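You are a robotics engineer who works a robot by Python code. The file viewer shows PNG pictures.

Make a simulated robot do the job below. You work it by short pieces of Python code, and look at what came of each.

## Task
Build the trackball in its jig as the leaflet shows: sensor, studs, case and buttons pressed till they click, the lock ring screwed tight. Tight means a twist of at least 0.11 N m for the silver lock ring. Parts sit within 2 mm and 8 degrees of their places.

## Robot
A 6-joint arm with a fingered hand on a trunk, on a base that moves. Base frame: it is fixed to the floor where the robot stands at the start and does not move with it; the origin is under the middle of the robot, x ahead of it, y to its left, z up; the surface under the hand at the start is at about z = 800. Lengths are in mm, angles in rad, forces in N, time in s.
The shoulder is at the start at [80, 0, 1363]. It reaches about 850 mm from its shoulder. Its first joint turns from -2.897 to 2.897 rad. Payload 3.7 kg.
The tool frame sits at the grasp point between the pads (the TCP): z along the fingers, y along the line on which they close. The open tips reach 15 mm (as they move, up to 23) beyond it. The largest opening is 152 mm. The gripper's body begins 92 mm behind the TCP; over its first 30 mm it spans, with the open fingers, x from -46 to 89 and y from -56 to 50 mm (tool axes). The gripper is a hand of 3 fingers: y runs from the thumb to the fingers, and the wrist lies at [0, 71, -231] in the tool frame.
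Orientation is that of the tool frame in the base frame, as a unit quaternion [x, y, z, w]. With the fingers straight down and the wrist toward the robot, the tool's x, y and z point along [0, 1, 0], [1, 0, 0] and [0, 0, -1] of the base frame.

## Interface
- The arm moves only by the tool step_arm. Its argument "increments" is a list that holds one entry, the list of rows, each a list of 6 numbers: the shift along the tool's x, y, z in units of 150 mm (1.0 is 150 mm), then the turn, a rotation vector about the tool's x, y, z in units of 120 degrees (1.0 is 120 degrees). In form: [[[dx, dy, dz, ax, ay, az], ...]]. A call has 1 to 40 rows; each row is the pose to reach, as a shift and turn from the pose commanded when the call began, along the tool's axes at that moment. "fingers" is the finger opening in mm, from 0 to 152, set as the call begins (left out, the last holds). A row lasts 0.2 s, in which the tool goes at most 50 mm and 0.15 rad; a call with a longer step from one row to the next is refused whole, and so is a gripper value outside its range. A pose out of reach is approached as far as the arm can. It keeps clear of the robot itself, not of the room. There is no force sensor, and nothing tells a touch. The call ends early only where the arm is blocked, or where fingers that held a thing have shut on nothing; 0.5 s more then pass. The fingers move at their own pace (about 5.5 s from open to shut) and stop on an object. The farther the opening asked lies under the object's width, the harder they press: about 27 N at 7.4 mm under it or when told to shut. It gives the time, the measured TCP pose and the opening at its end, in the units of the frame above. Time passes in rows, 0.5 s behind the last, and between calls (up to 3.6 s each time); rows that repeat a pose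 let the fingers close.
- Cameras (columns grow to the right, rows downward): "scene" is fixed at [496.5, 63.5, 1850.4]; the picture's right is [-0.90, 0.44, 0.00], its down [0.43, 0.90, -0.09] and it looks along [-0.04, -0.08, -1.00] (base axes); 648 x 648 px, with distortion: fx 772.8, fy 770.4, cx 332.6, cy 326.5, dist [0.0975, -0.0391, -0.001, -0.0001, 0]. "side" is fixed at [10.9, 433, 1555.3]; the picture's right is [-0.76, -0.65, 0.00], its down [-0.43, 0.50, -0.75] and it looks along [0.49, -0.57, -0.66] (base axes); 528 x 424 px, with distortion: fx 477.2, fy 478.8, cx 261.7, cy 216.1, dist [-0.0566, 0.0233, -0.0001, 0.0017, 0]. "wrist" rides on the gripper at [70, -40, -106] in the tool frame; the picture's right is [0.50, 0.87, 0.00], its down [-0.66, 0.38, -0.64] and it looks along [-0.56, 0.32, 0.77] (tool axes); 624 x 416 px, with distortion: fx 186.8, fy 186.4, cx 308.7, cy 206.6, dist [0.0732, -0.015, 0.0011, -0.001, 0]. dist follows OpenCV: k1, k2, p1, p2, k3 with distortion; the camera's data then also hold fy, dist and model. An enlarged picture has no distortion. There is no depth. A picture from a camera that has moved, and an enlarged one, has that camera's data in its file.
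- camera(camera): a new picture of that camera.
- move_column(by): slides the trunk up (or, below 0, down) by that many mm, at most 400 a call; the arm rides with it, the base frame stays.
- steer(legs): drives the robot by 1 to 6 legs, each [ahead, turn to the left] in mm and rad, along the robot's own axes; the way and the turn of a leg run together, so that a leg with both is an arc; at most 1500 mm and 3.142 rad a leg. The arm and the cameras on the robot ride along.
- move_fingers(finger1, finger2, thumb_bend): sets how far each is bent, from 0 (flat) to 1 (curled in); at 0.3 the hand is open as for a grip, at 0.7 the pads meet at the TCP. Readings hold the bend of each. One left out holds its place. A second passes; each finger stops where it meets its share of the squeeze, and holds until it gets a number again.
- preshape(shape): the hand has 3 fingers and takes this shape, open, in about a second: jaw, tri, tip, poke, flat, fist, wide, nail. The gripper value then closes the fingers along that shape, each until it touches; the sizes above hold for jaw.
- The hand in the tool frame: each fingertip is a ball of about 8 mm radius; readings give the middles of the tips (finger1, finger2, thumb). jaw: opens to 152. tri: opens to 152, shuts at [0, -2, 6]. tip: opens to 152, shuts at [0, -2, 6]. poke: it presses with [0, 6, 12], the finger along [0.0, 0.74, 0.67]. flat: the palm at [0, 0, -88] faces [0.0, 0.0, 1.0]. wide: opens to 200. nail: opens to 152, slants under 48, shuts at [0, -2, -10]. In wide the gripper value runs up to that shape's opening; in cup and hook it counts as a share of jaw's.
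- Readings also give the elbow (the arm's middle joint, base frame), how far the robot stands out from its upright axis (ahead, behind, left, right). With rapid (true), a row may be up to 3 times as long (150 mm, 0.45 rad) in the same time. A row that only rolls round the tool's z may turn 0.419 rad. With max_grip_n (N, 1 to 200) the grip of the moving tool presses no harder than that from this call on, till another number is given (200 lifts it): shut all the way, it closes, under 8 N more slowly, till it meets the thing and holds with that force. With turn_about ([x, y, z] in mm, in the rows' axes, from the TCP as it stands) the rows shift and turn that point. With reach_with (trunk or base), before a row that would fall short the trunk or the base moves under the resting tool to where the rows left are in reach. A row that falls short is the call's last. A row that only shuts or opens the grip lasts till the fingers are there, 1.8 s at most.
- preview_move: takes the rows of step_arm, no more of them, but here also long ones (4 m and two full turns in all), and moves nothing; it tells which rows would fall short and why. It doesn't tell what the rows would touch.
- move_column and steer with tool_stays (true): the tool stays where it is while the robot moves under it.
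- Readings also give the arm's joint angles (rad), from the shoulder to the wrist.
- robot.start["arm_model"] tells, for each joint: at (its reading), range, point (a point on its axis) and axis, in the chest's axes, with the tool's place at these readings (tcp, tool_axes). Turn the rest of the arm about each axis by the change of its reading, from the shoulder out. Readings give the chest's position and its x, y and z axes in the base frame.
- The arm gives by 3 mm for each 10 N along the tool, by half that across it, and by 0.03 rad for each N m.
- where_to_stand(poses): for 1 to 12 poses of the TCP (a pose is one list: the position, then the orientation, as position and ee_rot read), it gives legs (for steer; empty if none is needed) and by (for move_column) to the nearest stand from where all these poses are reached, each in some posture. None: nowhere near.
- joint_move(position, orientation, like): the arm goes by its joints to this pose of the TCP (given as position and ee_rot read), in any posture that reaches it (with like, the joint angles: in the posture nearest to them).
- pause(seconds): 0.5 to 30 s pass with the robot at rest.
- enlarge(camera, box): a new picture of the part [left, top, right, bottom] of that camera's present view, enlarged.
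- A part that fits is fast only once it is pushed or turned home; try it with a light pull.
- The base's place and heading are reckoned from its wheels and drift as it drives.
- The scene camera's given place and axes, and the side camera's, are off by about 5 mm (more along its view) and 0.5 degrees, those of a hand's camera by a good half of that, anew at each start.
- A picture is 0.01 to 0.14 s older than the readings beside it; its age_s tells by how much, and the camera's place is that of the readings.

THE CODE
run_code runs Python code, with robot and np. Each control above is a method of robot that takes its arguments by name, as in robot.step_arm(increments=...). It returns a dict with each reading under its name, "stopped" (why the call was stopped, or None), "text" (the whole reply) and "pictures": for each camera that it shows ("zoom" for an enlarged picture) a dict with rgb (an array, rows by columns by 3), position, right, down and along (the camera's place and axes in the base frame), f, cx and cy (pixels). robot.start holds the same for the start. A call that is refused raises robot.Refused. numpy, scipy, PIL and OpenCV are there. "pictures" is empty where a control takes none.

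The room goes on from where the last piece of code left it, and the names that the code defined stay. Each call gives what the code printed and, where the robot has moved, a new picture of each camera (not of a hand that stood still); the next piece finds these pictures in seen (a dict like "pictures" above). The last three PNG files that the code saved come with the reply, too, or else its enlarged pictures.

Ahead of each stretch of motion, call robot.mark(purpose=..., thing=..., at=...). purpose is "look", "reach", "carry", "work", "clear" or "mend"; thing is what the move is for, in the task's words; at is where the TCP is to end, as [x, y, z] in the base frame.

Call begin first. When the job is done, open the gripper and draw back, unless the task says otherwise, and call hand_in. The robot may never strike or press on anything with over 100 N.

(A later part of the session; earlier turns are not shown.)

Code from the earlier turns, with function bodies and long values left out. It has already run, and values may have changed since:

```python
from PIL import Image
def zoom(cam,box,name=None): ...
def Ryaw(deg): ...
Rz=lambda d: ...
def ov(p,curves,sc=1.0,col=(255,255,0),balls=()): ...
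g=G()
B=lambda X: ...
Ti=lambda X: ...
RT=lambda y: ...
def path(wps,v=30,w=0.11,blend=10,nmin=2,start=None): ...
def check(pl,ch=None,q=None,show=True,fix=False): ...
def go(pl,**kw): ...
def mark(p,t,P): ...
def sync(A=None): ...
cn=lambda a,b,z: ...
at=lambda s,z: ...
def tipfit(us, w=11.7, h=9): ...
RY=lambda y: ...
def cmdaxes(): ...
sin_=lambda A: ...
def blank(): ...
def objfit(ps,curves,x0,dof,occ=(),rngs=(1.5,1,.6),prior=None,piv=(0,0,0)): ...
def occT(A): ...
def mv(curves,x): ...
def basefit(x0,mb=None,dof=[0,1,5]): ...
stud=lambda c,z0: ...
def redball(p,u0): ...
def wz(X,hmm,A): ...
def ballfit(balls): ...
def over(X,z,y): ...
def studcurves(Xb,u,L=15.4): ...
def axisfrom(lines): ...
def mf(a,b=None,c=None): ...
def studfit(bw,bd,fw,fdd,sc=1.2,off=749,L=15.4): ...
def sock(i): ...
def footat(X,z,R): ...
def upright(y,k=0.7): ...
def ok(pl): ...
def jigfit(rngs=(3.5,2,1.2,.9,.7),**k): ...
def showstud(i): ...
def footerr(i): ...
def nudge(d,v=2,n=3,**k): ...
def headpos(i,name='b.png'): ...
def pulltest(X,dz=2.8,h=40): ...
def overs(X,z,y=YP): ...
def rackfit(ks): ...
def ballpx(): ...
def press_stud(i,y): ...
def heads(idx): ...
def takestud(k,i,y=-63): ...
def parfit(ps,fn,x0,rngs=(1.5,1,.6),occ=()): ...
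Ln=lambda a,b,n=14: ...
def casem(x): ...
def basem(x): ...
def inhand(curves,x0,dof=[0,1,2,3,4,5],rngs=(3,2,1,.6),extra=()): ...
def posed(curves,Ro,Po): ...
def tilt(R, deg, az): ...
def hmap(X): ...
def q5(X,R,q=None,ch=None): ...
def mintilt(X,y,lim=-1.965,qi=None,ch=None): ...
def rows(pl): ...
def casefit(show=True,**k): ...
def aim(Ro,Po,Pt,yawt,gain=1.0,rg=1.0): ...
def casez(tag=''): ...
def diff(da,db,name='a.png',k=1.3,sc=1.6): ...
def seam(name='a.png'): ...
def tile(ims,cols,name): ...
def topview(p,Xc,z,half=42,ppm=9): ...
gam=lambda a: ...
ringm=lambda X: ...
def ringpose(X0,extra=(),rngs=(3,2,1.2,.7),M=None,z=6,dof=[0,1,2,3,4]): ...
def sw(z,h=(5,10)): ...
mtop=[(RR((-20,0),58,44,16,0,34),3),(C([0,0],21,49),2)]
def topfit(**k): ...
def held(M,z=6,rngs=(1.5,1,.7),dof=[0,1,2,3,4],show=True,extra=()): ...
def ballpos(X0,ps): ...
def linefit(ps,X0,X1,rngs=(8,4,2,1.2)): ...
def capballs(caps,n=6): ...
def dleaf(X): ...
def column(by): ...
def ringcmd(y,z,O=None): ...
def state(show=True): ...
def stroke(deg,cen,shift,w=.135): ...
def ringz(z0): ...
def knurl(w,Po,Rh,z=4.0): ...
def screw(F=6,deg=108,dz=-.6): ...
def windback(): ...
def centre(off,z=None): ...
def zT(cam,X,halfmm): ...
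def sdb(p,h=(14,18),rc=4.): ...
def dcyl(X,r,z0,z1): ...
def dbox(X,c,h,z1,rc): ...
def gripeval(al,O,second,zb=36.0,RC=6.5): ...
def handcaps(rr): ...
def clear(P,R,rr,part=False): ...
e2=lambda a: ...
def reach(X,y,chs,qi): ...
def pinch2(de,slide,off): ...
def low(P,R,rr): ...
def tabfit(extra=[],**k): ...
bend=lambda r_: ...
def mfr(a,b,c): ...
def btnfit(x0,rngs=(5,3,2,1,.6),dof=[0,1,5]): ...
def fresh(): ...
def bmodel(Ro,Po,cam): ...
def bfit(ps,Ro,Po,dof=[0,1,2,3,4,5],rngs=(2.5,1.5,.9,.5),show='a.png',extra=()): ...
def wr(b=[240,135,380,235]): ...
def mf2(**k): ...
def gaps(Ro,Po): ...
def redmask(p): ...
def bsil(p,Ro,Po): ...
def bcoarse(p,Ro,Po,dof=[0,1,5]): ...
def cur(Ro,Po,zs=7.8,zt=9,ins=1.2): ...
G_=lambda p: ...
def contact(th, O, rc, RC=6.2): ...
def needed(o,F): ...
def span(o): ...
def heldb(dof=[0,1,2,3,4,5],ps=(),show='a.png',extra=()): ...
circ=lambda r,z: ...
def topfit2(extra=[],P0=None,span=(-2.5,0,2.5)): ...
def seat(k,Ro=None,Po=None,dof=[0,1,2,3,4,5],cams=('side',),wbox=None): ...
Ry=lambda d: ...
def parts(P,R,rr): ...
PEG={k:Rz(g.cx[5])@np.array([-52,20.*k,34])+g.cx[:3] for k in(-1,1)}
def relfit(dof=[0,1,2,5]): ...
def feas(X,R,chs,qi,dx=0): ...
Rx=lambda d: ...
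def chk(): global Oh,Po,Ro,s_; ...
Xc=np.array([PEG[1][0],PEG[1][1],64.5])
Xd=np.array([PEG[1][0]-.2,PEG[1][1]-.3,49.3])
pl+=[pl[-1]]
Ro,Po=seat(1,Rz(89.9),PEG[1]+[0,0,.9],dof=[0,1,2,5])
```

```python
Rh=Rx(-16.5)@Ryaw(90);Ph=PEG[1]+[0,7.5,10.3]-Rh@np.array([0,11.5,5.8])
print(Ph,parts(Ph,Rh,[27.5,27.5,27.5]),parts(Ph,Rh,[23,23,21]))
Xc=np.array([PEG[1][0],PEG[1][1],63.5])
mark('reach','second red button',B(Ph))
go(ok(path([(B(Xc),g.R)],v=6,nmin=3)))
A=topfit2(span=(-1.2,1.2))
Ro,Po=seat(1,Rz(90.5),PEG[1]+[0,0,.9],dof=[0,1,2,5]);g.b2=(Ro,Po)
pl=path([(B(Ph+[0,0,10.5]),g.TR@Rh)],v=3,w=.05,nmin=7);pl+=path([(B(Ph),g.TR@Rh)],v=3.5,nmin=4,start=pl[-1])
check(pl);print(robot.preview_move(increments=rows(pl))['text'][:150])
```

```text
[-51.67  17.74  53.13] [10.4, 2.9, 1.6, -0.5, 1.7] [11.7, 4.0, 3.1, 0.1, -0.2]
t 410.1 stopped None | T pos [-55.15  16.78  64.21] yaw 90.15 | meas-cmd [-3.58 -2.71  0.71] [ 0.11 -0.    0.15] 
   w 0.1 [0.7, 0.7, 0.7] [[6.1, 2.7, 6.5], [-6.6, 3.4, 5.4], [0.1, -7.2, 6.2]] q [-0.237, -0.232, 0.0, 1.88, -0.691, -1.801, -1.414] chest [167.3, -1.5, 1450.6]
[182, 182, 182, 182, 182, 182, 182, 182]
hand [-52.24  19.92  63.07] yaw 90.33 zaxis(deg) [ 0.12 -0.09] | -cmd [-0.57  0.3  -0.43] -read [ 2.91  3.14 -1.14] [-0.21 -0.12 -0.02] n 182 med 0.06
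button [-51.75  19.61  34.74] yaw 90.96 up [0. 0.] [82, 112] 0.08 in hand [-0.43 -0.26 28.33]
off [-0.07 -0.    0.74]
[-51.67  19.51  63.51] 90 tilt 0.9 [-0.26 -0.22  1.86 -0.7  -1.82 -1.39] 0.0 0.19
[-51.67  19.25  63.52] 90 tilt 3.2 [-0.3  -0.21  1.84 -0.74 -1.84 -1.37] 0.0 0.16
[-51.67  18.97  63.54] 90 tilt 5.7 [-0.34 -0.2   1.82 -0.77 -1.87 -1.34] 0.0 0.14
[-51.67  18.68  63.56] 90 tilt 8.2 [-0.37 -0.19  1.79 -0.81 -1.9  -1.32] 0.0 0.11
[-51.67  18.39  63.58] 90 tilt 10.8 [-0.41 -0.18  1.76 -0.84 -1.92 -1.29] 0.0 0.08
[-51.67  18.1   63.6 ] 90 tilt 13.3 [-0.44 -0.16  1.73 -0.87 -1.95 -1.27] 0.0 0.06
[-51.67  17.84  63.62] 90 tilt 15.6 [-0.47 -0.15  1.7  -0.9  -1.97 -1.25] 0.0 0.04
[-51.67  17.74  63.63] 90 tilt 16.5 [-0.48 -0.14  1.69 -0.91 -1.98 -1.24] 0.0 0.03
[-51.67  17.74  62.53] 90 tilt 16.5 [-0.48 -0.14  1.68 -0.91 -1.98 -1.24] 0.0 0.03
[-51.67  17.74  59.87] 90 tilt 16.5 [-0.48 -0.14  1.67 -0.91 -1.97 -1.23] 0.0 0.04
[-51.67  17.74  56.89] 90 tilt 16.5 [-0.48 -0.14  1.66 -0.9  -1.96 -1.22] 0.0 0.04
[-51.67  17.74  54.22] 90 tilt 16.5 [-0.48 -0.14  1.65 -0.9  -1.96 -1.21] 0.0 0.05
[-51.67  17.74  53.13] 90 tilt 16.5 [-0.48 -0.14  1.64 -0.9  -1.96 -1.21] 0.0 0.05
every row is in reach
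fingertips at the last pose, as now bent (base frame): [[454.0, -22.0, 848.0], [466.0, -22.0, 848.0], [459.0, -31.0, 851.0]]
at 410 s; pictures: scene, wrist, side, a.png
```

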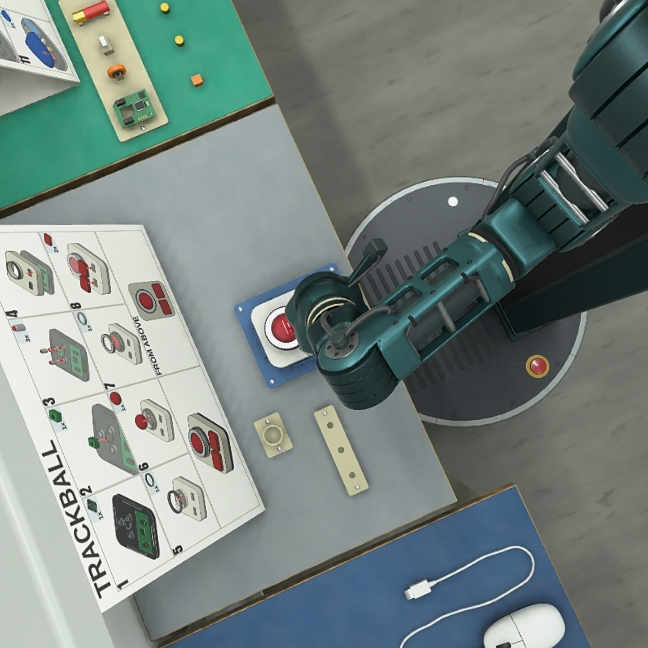

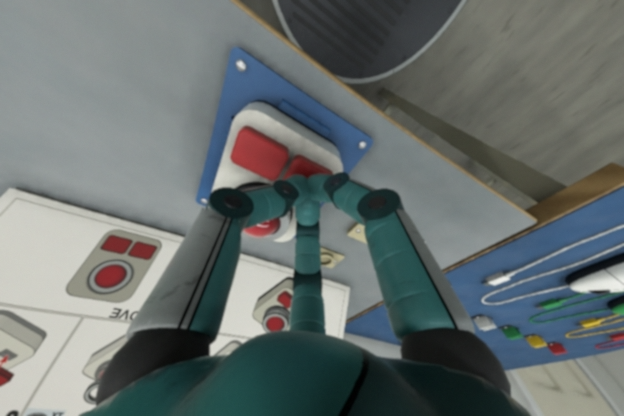

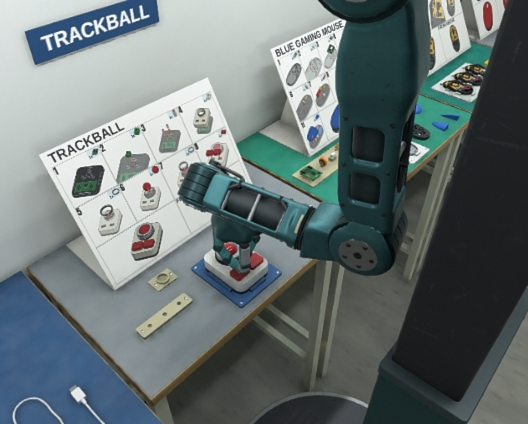

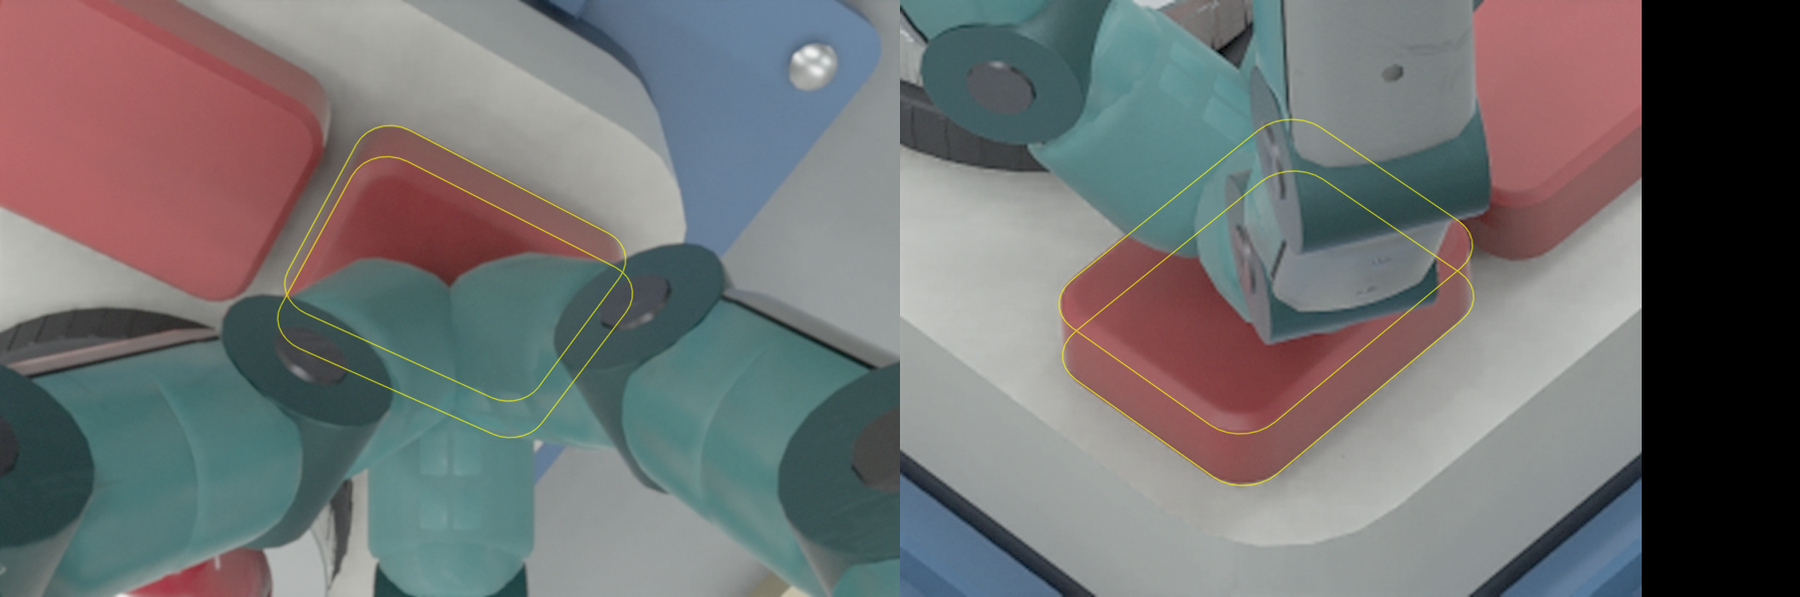

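```python
go(ok(pl),fingers=39)
A=topfit2(span=(-1.5,1.5));gaps(*g.b2)
g.s3=zT('side',[-52,5,38],42);g.w3=wr([240,135,365,230])
tile([ov(G_(g.w3),cur(*g.b2)[:2]+cur(*g.b1)[:2],1.4),ov(G_(g.s3),cur(*g.b2)[:2]+cur(*g.b1)[:2],1.4)],2,'a.png')
```

```text
t 413.0 stopped None | T pos [-52.52  15.88  52.71] yaw 90.13 | meas-cmd [-0.91 -1.83 -0.42] [ 0.17 -0.06  0.14] 
   w 40.6 [0.6, 0.6, 0.59] [[23.3, 14.7, 5.5], [-23.1, 13.2, 5.5], [-0.4, -27.8, 6.1]] q [-0.476, -0.152, 0.0, 1.656, -0.899, -1.946, -1.213] chest [167.4, -1.3, 1450.8]
[194, 194, 194, 194, 194, 194, 194, 193]
hand [-51.03  18.04  52.6 ] yaw 90.39 zaxis(deg) [  0.38 -16.13] | -cmd [ 0.64  0.3  -0.53] -read [ 1.49  2.16 -0.11] [-0.03 -0.21  0.13] n 194 med 0.07
tips in button [[11.2, 22.5, 8.3], [9.3, -23.9, 9.0], [-30.0, -0.8, 19.8]] gap [ 8.5  9.9 12. ]
at 413 s; pictures: scene, wrist, side, a.png
```

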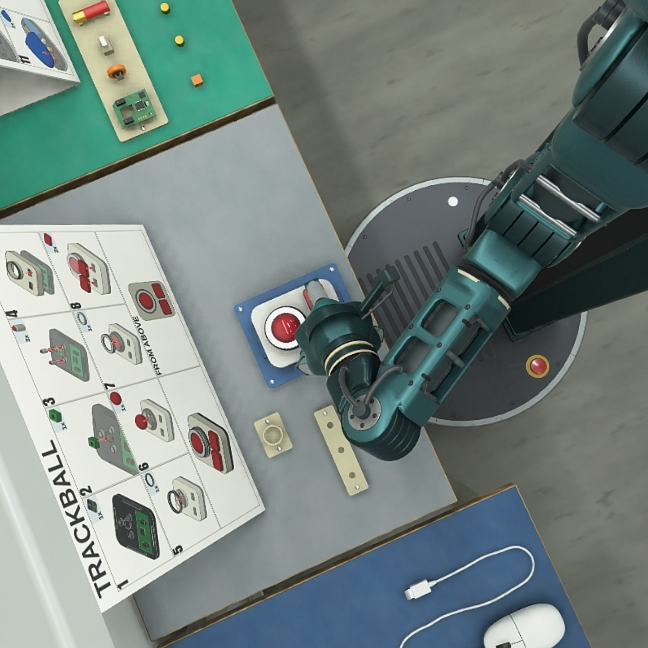

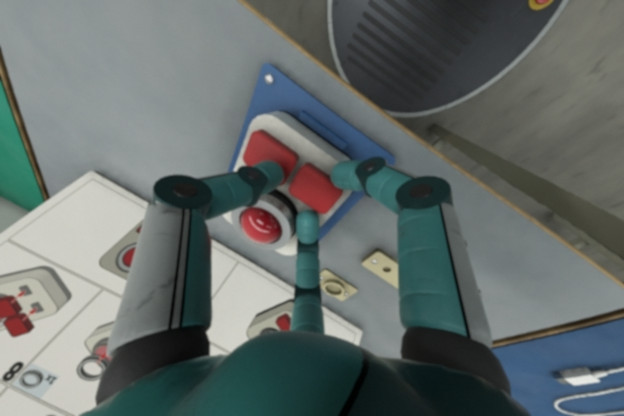

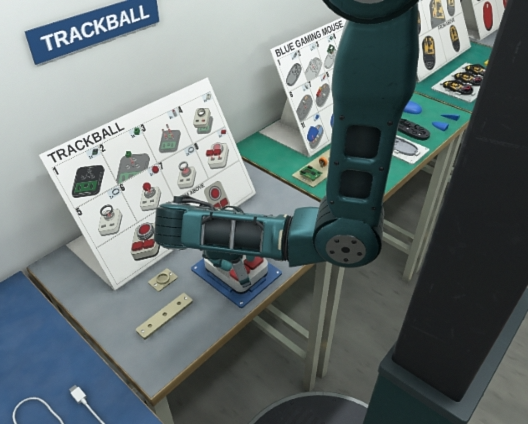

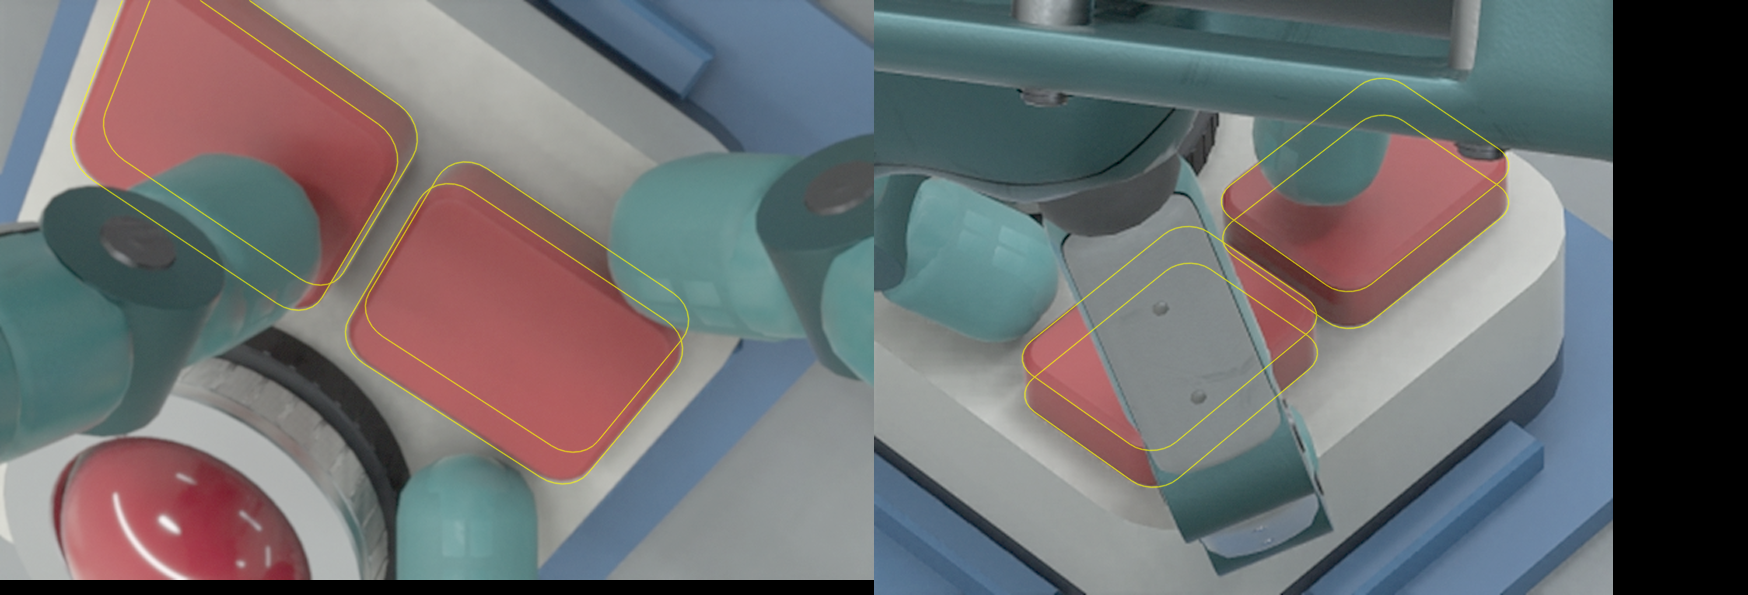

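```python
P0=g.P.copy();P1=g.P+g.TR@np.array([0,0,3.3])
mark('work','second red button',P1)
pl=[(P0,g.R)]*7+path([(P1,g.R)],v=1.5,nmin=3,start=(P0,g.R))
try: go(ok(pl),fingers=25,max_grip_n=5)
except RuntimeError: g.R=cmdaxes();g.P=np.array(g.last['position'])
A=topfit2(span=(-1.2,1.2));gaps(*g.b2)
g.s4=zT('side',[-52,5,38],42);g.w4=wr([240,135,365,230])
Ro,Po=bfit([g.w4,g.s4],*g.b2,show=None);R_,P_=bfit([g.w4,g.s4],*g.b1,show=None)
tile([ov(G_(g.w4),cur(*g.b2)[:2]+cur(*g.b1)[:2],1.4),ov(G_(g.s4),cur(*g.b2)[:2]+cur(*g.b1)[:2],1.4)],2,'a.png')
```

```text
t 420.4 stopped None | T pos [-52.58  14.68  56.21] yaw 90.14 | meas-cmd [-1.01 -3.03 -0.22] [0.18 0.06 0.12] 
   w 29.9 [0.63, 0.65, 0.63] [[18.5, 10.6, 4.7], [-17.4, 10.3, 5.3], [-0.2, -18.6, 3.9]] q [-0.476, -0.152, 0.0, 1.669, -0.902, -1.953, -1.223] chest [167.7, -1.4, 1450.7]
[200, 200, 200, 200, 200, 200, 200, 200]
hand [-50.46  18.04  55.39] yaw 90.39 zaxis(deg) [  0.23 -16.18] | -cmd [ 1.22  0.3  -1.03] -read [ 2.12  3.36 -0.81] [-0.08 -0.18  0.1 ] n 200 med 0.09
tips in button [[7.4, 17.1, 13.1], [6.6, -18.8, 12.7], [-20.5, -1.3, 22.2]] gap [3.1 4.8 2.5]
button [-51.89  19.49  34.75] yaw 90.7 up [0.86 0.64] [81, 72] 0.07 in hand [ 1.47  7.23 19.39]
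button [-52.   -20.    34.87] yaw 90.31 up [ 0.91 -1.16] [91, 99] 0.05 in hand [  1.86 -30.68  30.43]
at 420 s; pictures: scene, wrist, side, a.png
```

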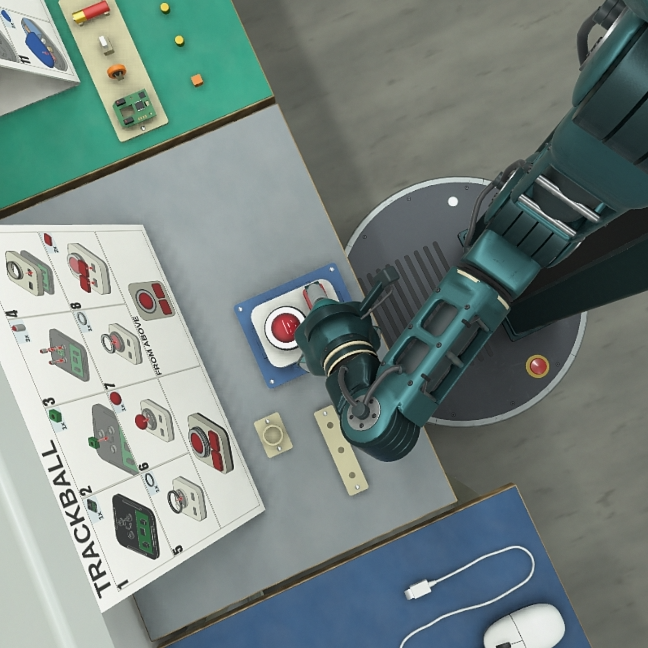

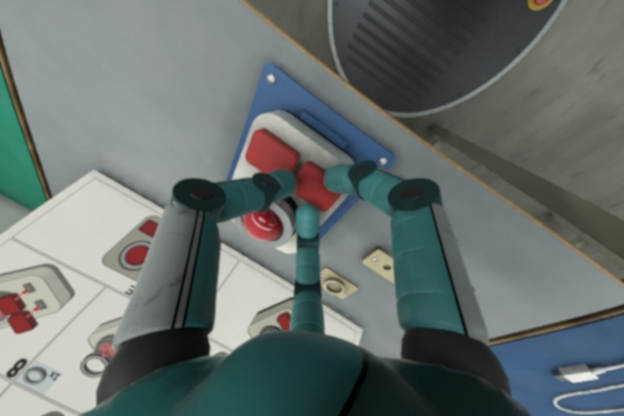

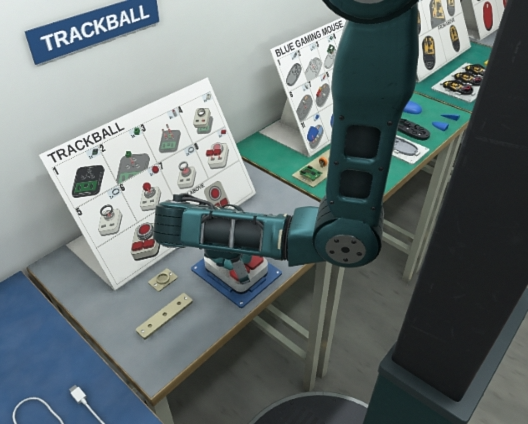

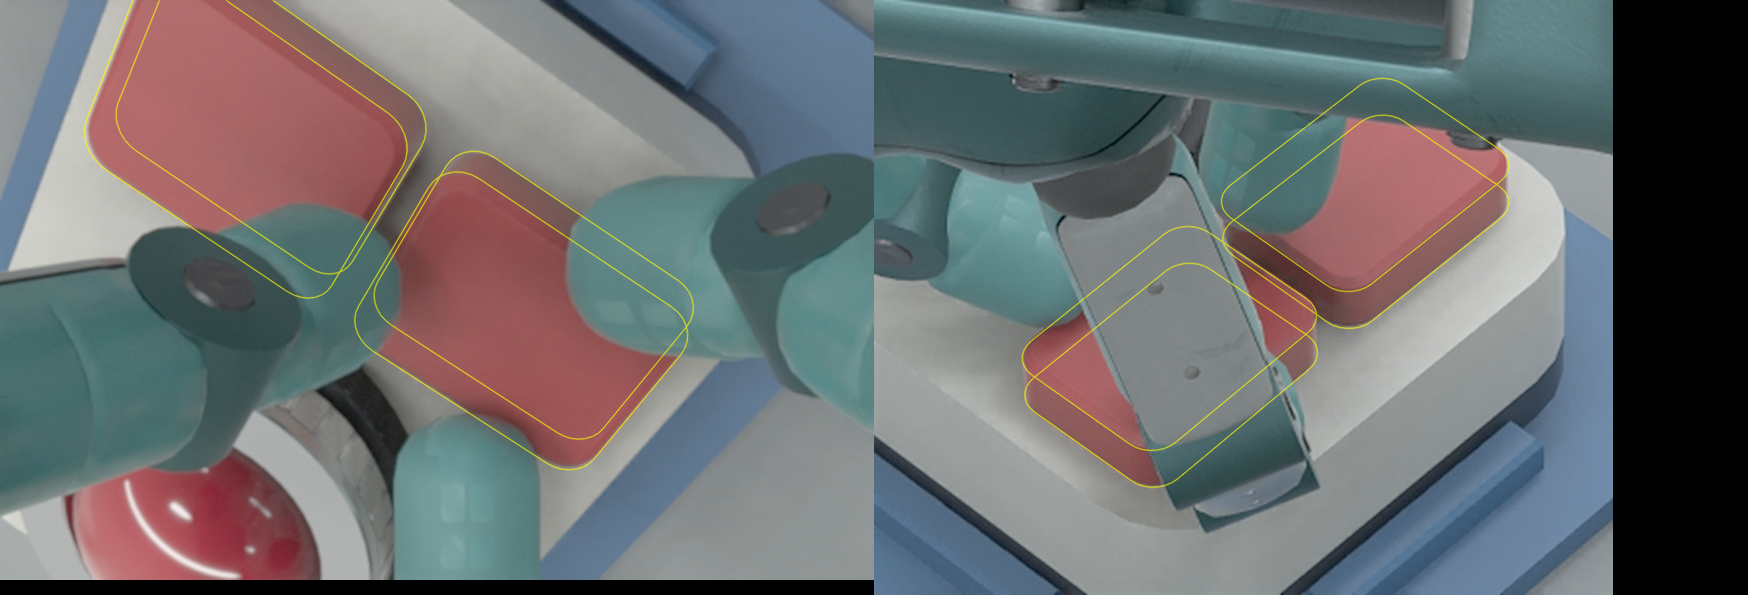

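```python
Xe=np.array([-55,130,175.])
p1=(g.P+g.TR@np.array([0,0,1.5]),g.R)
pl=[p1]+path([(g.P+g.TR@np.array([-2,4,24]),g.TR@Rx(-13)@Ryaw(91)),(B(Xe),g.TR@Ry(-8)@Ryaw(125))],v=22,w=.08,blend=6,start=p1)
print([min(parts(Ti(P),g.TR.T@R,[min(48,21+2.8*(i+2))]*3)) for i,(P,R) in enumerate(pl)],min(clear(Ti(P),g.TR.T@R,[48]*3) for P,R in pl))
mark('clear','trackball',B(Xe))
go(ok(pl),fingers=80)
g.A=(g.TR.T@g.R,Ti(g.P))
sc=zT('scene',[-20,0,34],80);sd=zT('side',[-20,0,30],66)
x=objfit([sc,sd],mtop[:1],g.cx,dof=[0,1,2,3,4,5])
for k in(-1,1):
    Pg=Rz(x[5])@np.array([-52,20.*k,34])+x[:3]
    R_,P_=bfit([zT(c,Pg+[0,0,5],30) for c in('scene','side')],Rz(90),Pg+[0,0,.6],rngs=(1.2,.8,.5),show=None);print(P_-Pg)
tile([ov(sc,[],1.3),ov(sd,[],2)],2,'a.png')
```

```text
[3.1, 4.7, 18.5, 36.6, 48.0, 58.5, 69.4, 81.4, 94.8, 109.1, 122.7, 128.5] 125
t 423.2 stopped None | T pos [-58.07 128.95 174.91] yaw 124.81 | meas-cmd [-3.1  -0.94 -0.09] [ 0.04 -0.09  0.08] 
   w 79.5 [0.49, 0.49, 0.49] [[40.9, 24.1, 6.4], [-43.1, 24.1, 5.6], [-0.2, -48.1, 6.2]] q [-0.827, -0.223, 0.0, 2.274, -0.876, -1.99, -1.679] chest [168.8, -1.0, 1451.1]
fit [ 0.53 -0.62  0.41 -0.2   0.03 -0.03] n [127, 113] med 0.06
button [-51.53 -20.52  34.6 ] yaw 89.86 up [ 0.07 -0.14] [120, 157] 0.03 in hand [  99.53 -114.06  139.51]
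[-0.06  0.08  0.2 ]
button [-51.53  19.53  34.61] yaw 91.06 up [0.05 0.16] [120, 172] 0.05 in hand [ 76.55 -81.26 139.51]
[-0.07  0.12  0.2 ]
at 423 s; pictures: scene, wrist, side, a.png
```

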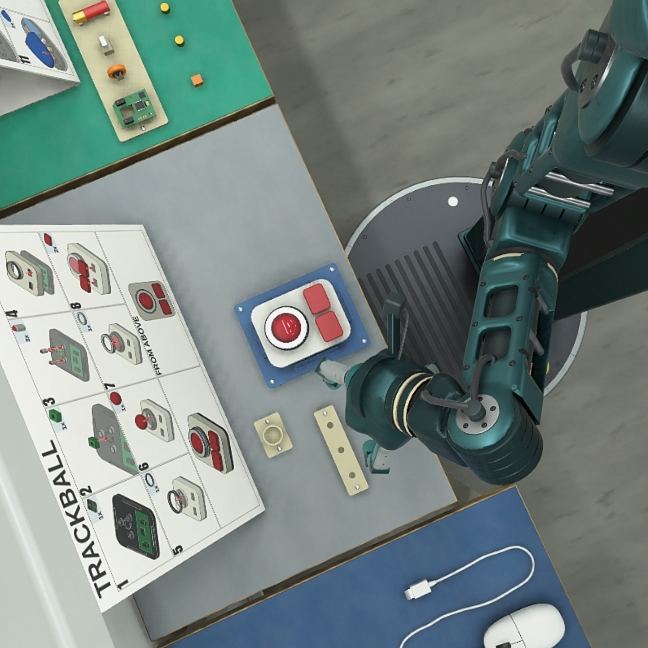

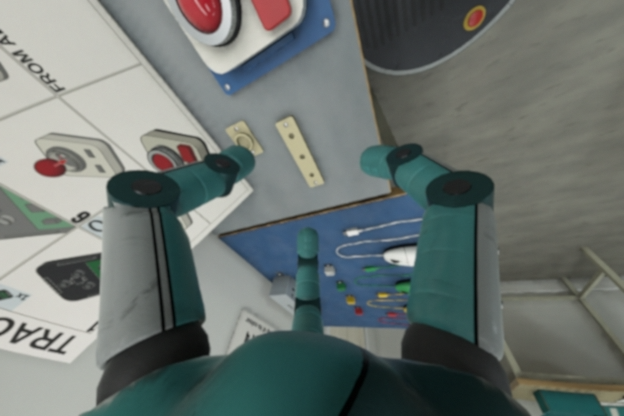

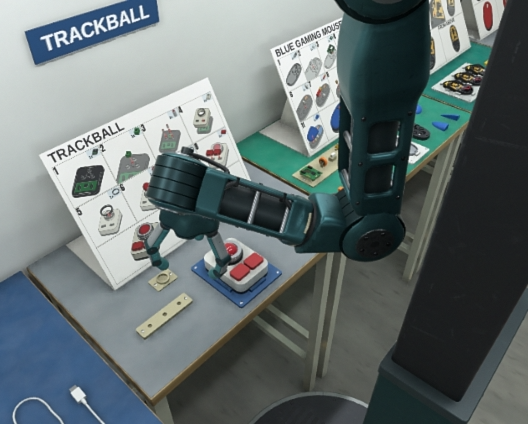

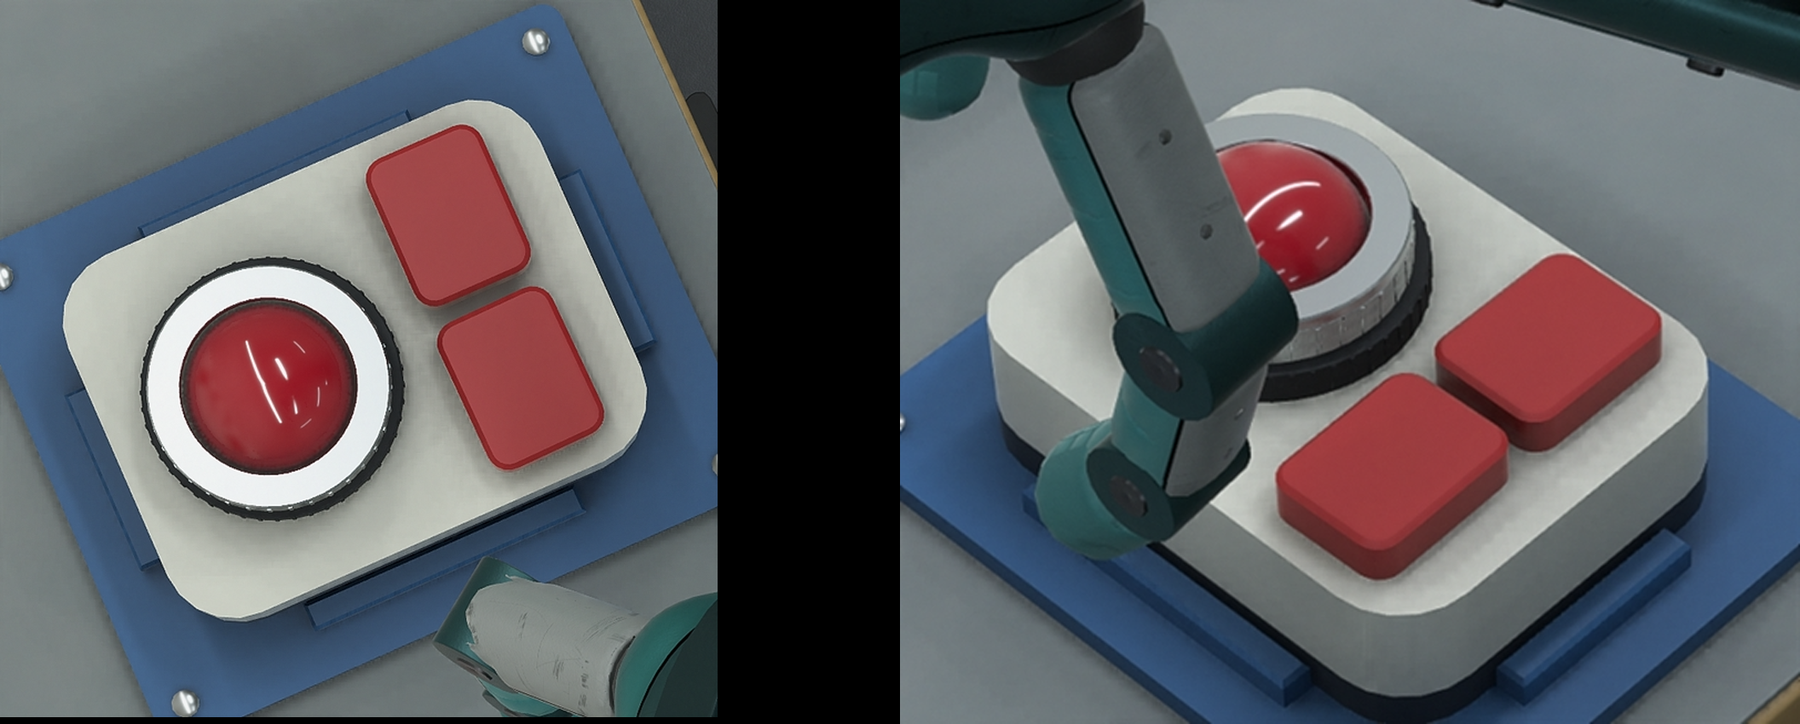

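```python
print('lock ring z',ringz(42.7))
n=zT('scene',[-52,0,36],48);n2=zT('side',[-52,0,36],48)
crop=lambda p,b,s:Image.fromarray(p['rgb']).crop(b).resize(((b[2]-b[0])*s,(b[3]-b[1])*s),Image.LANCZOS)
tile([crop(g.pre['side'],(100,0,280,210),4),crop(n2,(100,0,280,210),4)],2,'a.png')
now=robot.camera(camera='scene')['pictures']['scene']
tile([Image.fromarray(robot.start['pictures']['scene']['rgb']),Image.fromarray(now['rgb'])],2,'b.png')
z=zoom('side',[35,75,265,295]);Image.fromarray(z['rgb']).resize((1320,1060),Image.LANCZOS).save('c.png')
```

```text
fit [ 0.84 -0.71  0.    0.    0.   -0.11] n [101] med 0.08
fit [ 0.84 -0.71 42.67  0.    0.    0.  ] n [64] med 0.08
lock ring z 42.666009341344974
at 423 s; pictures: a.png, b.png, c.png
```

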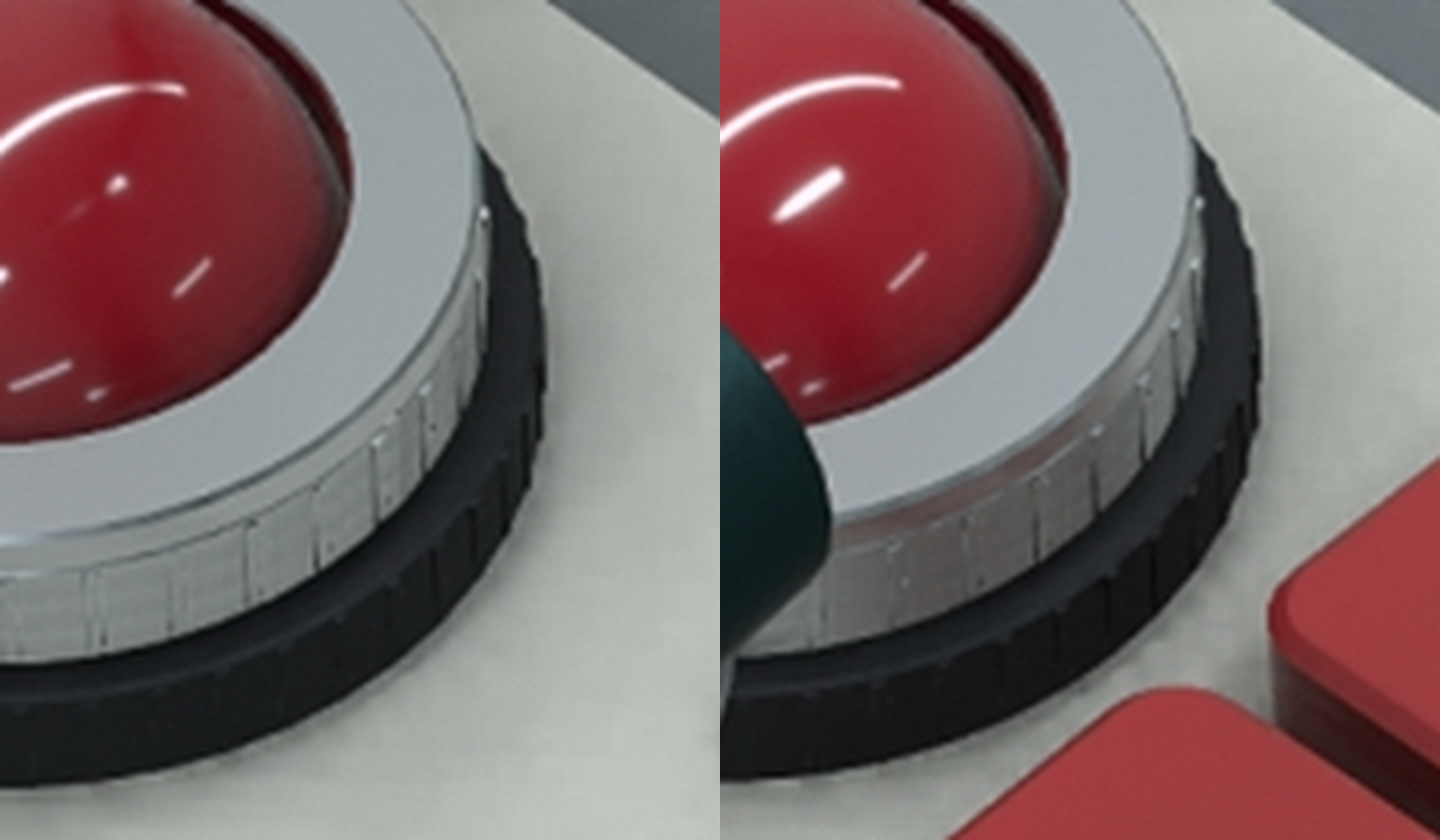

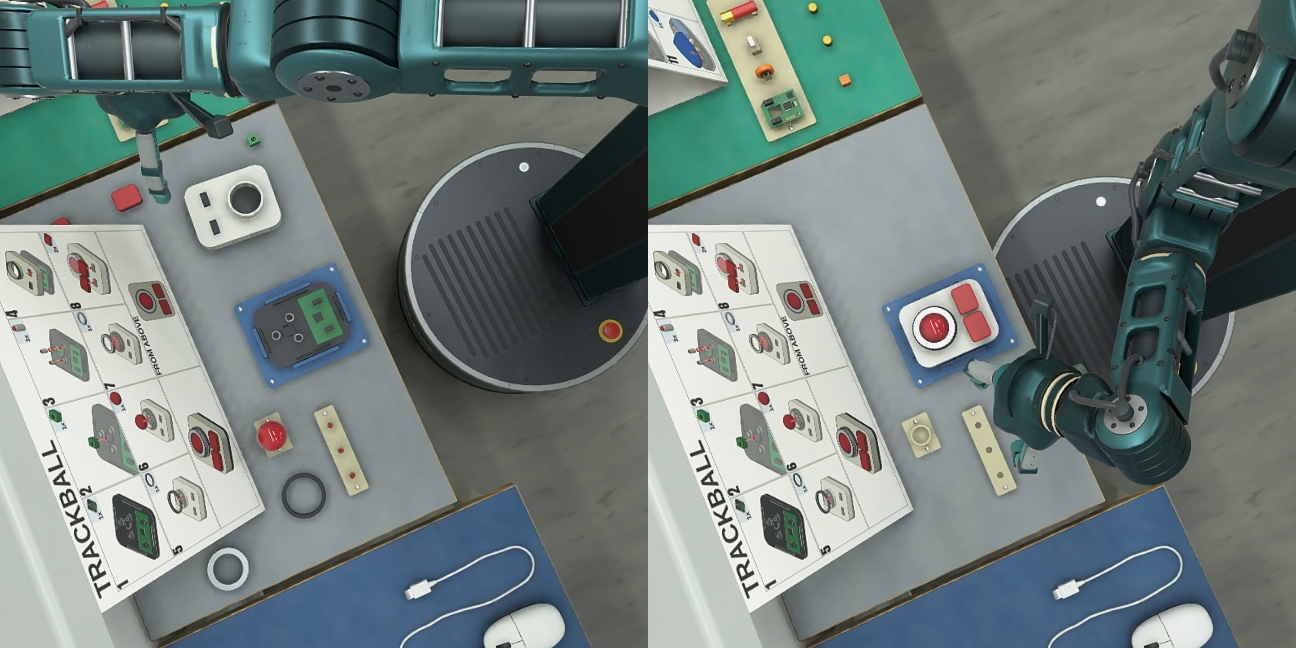

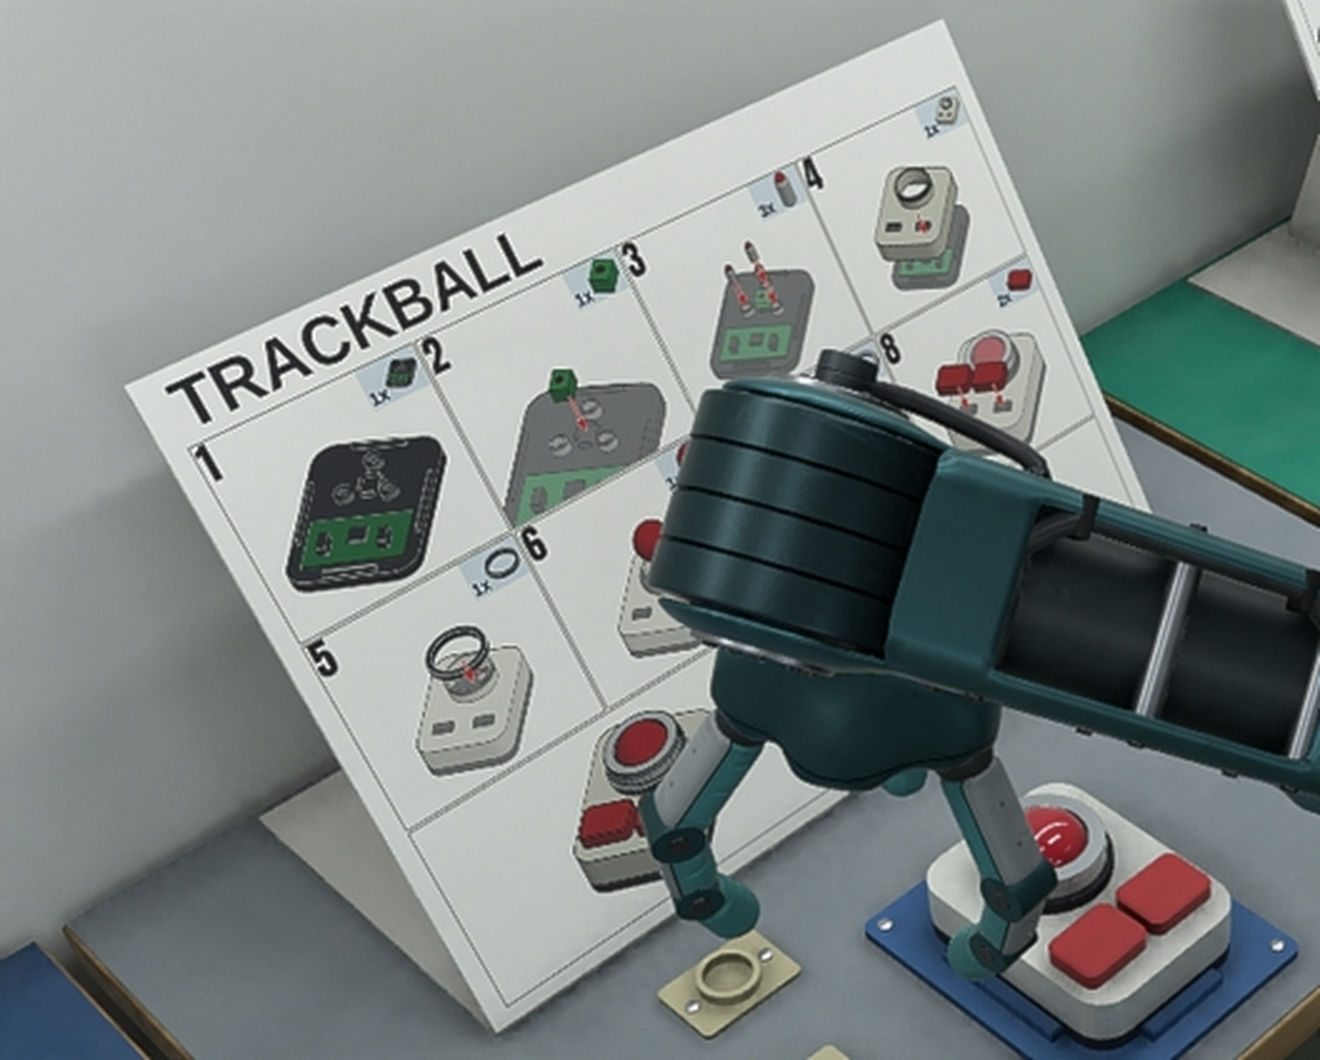

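Request:
hand_in()

```text
Handed in.
```

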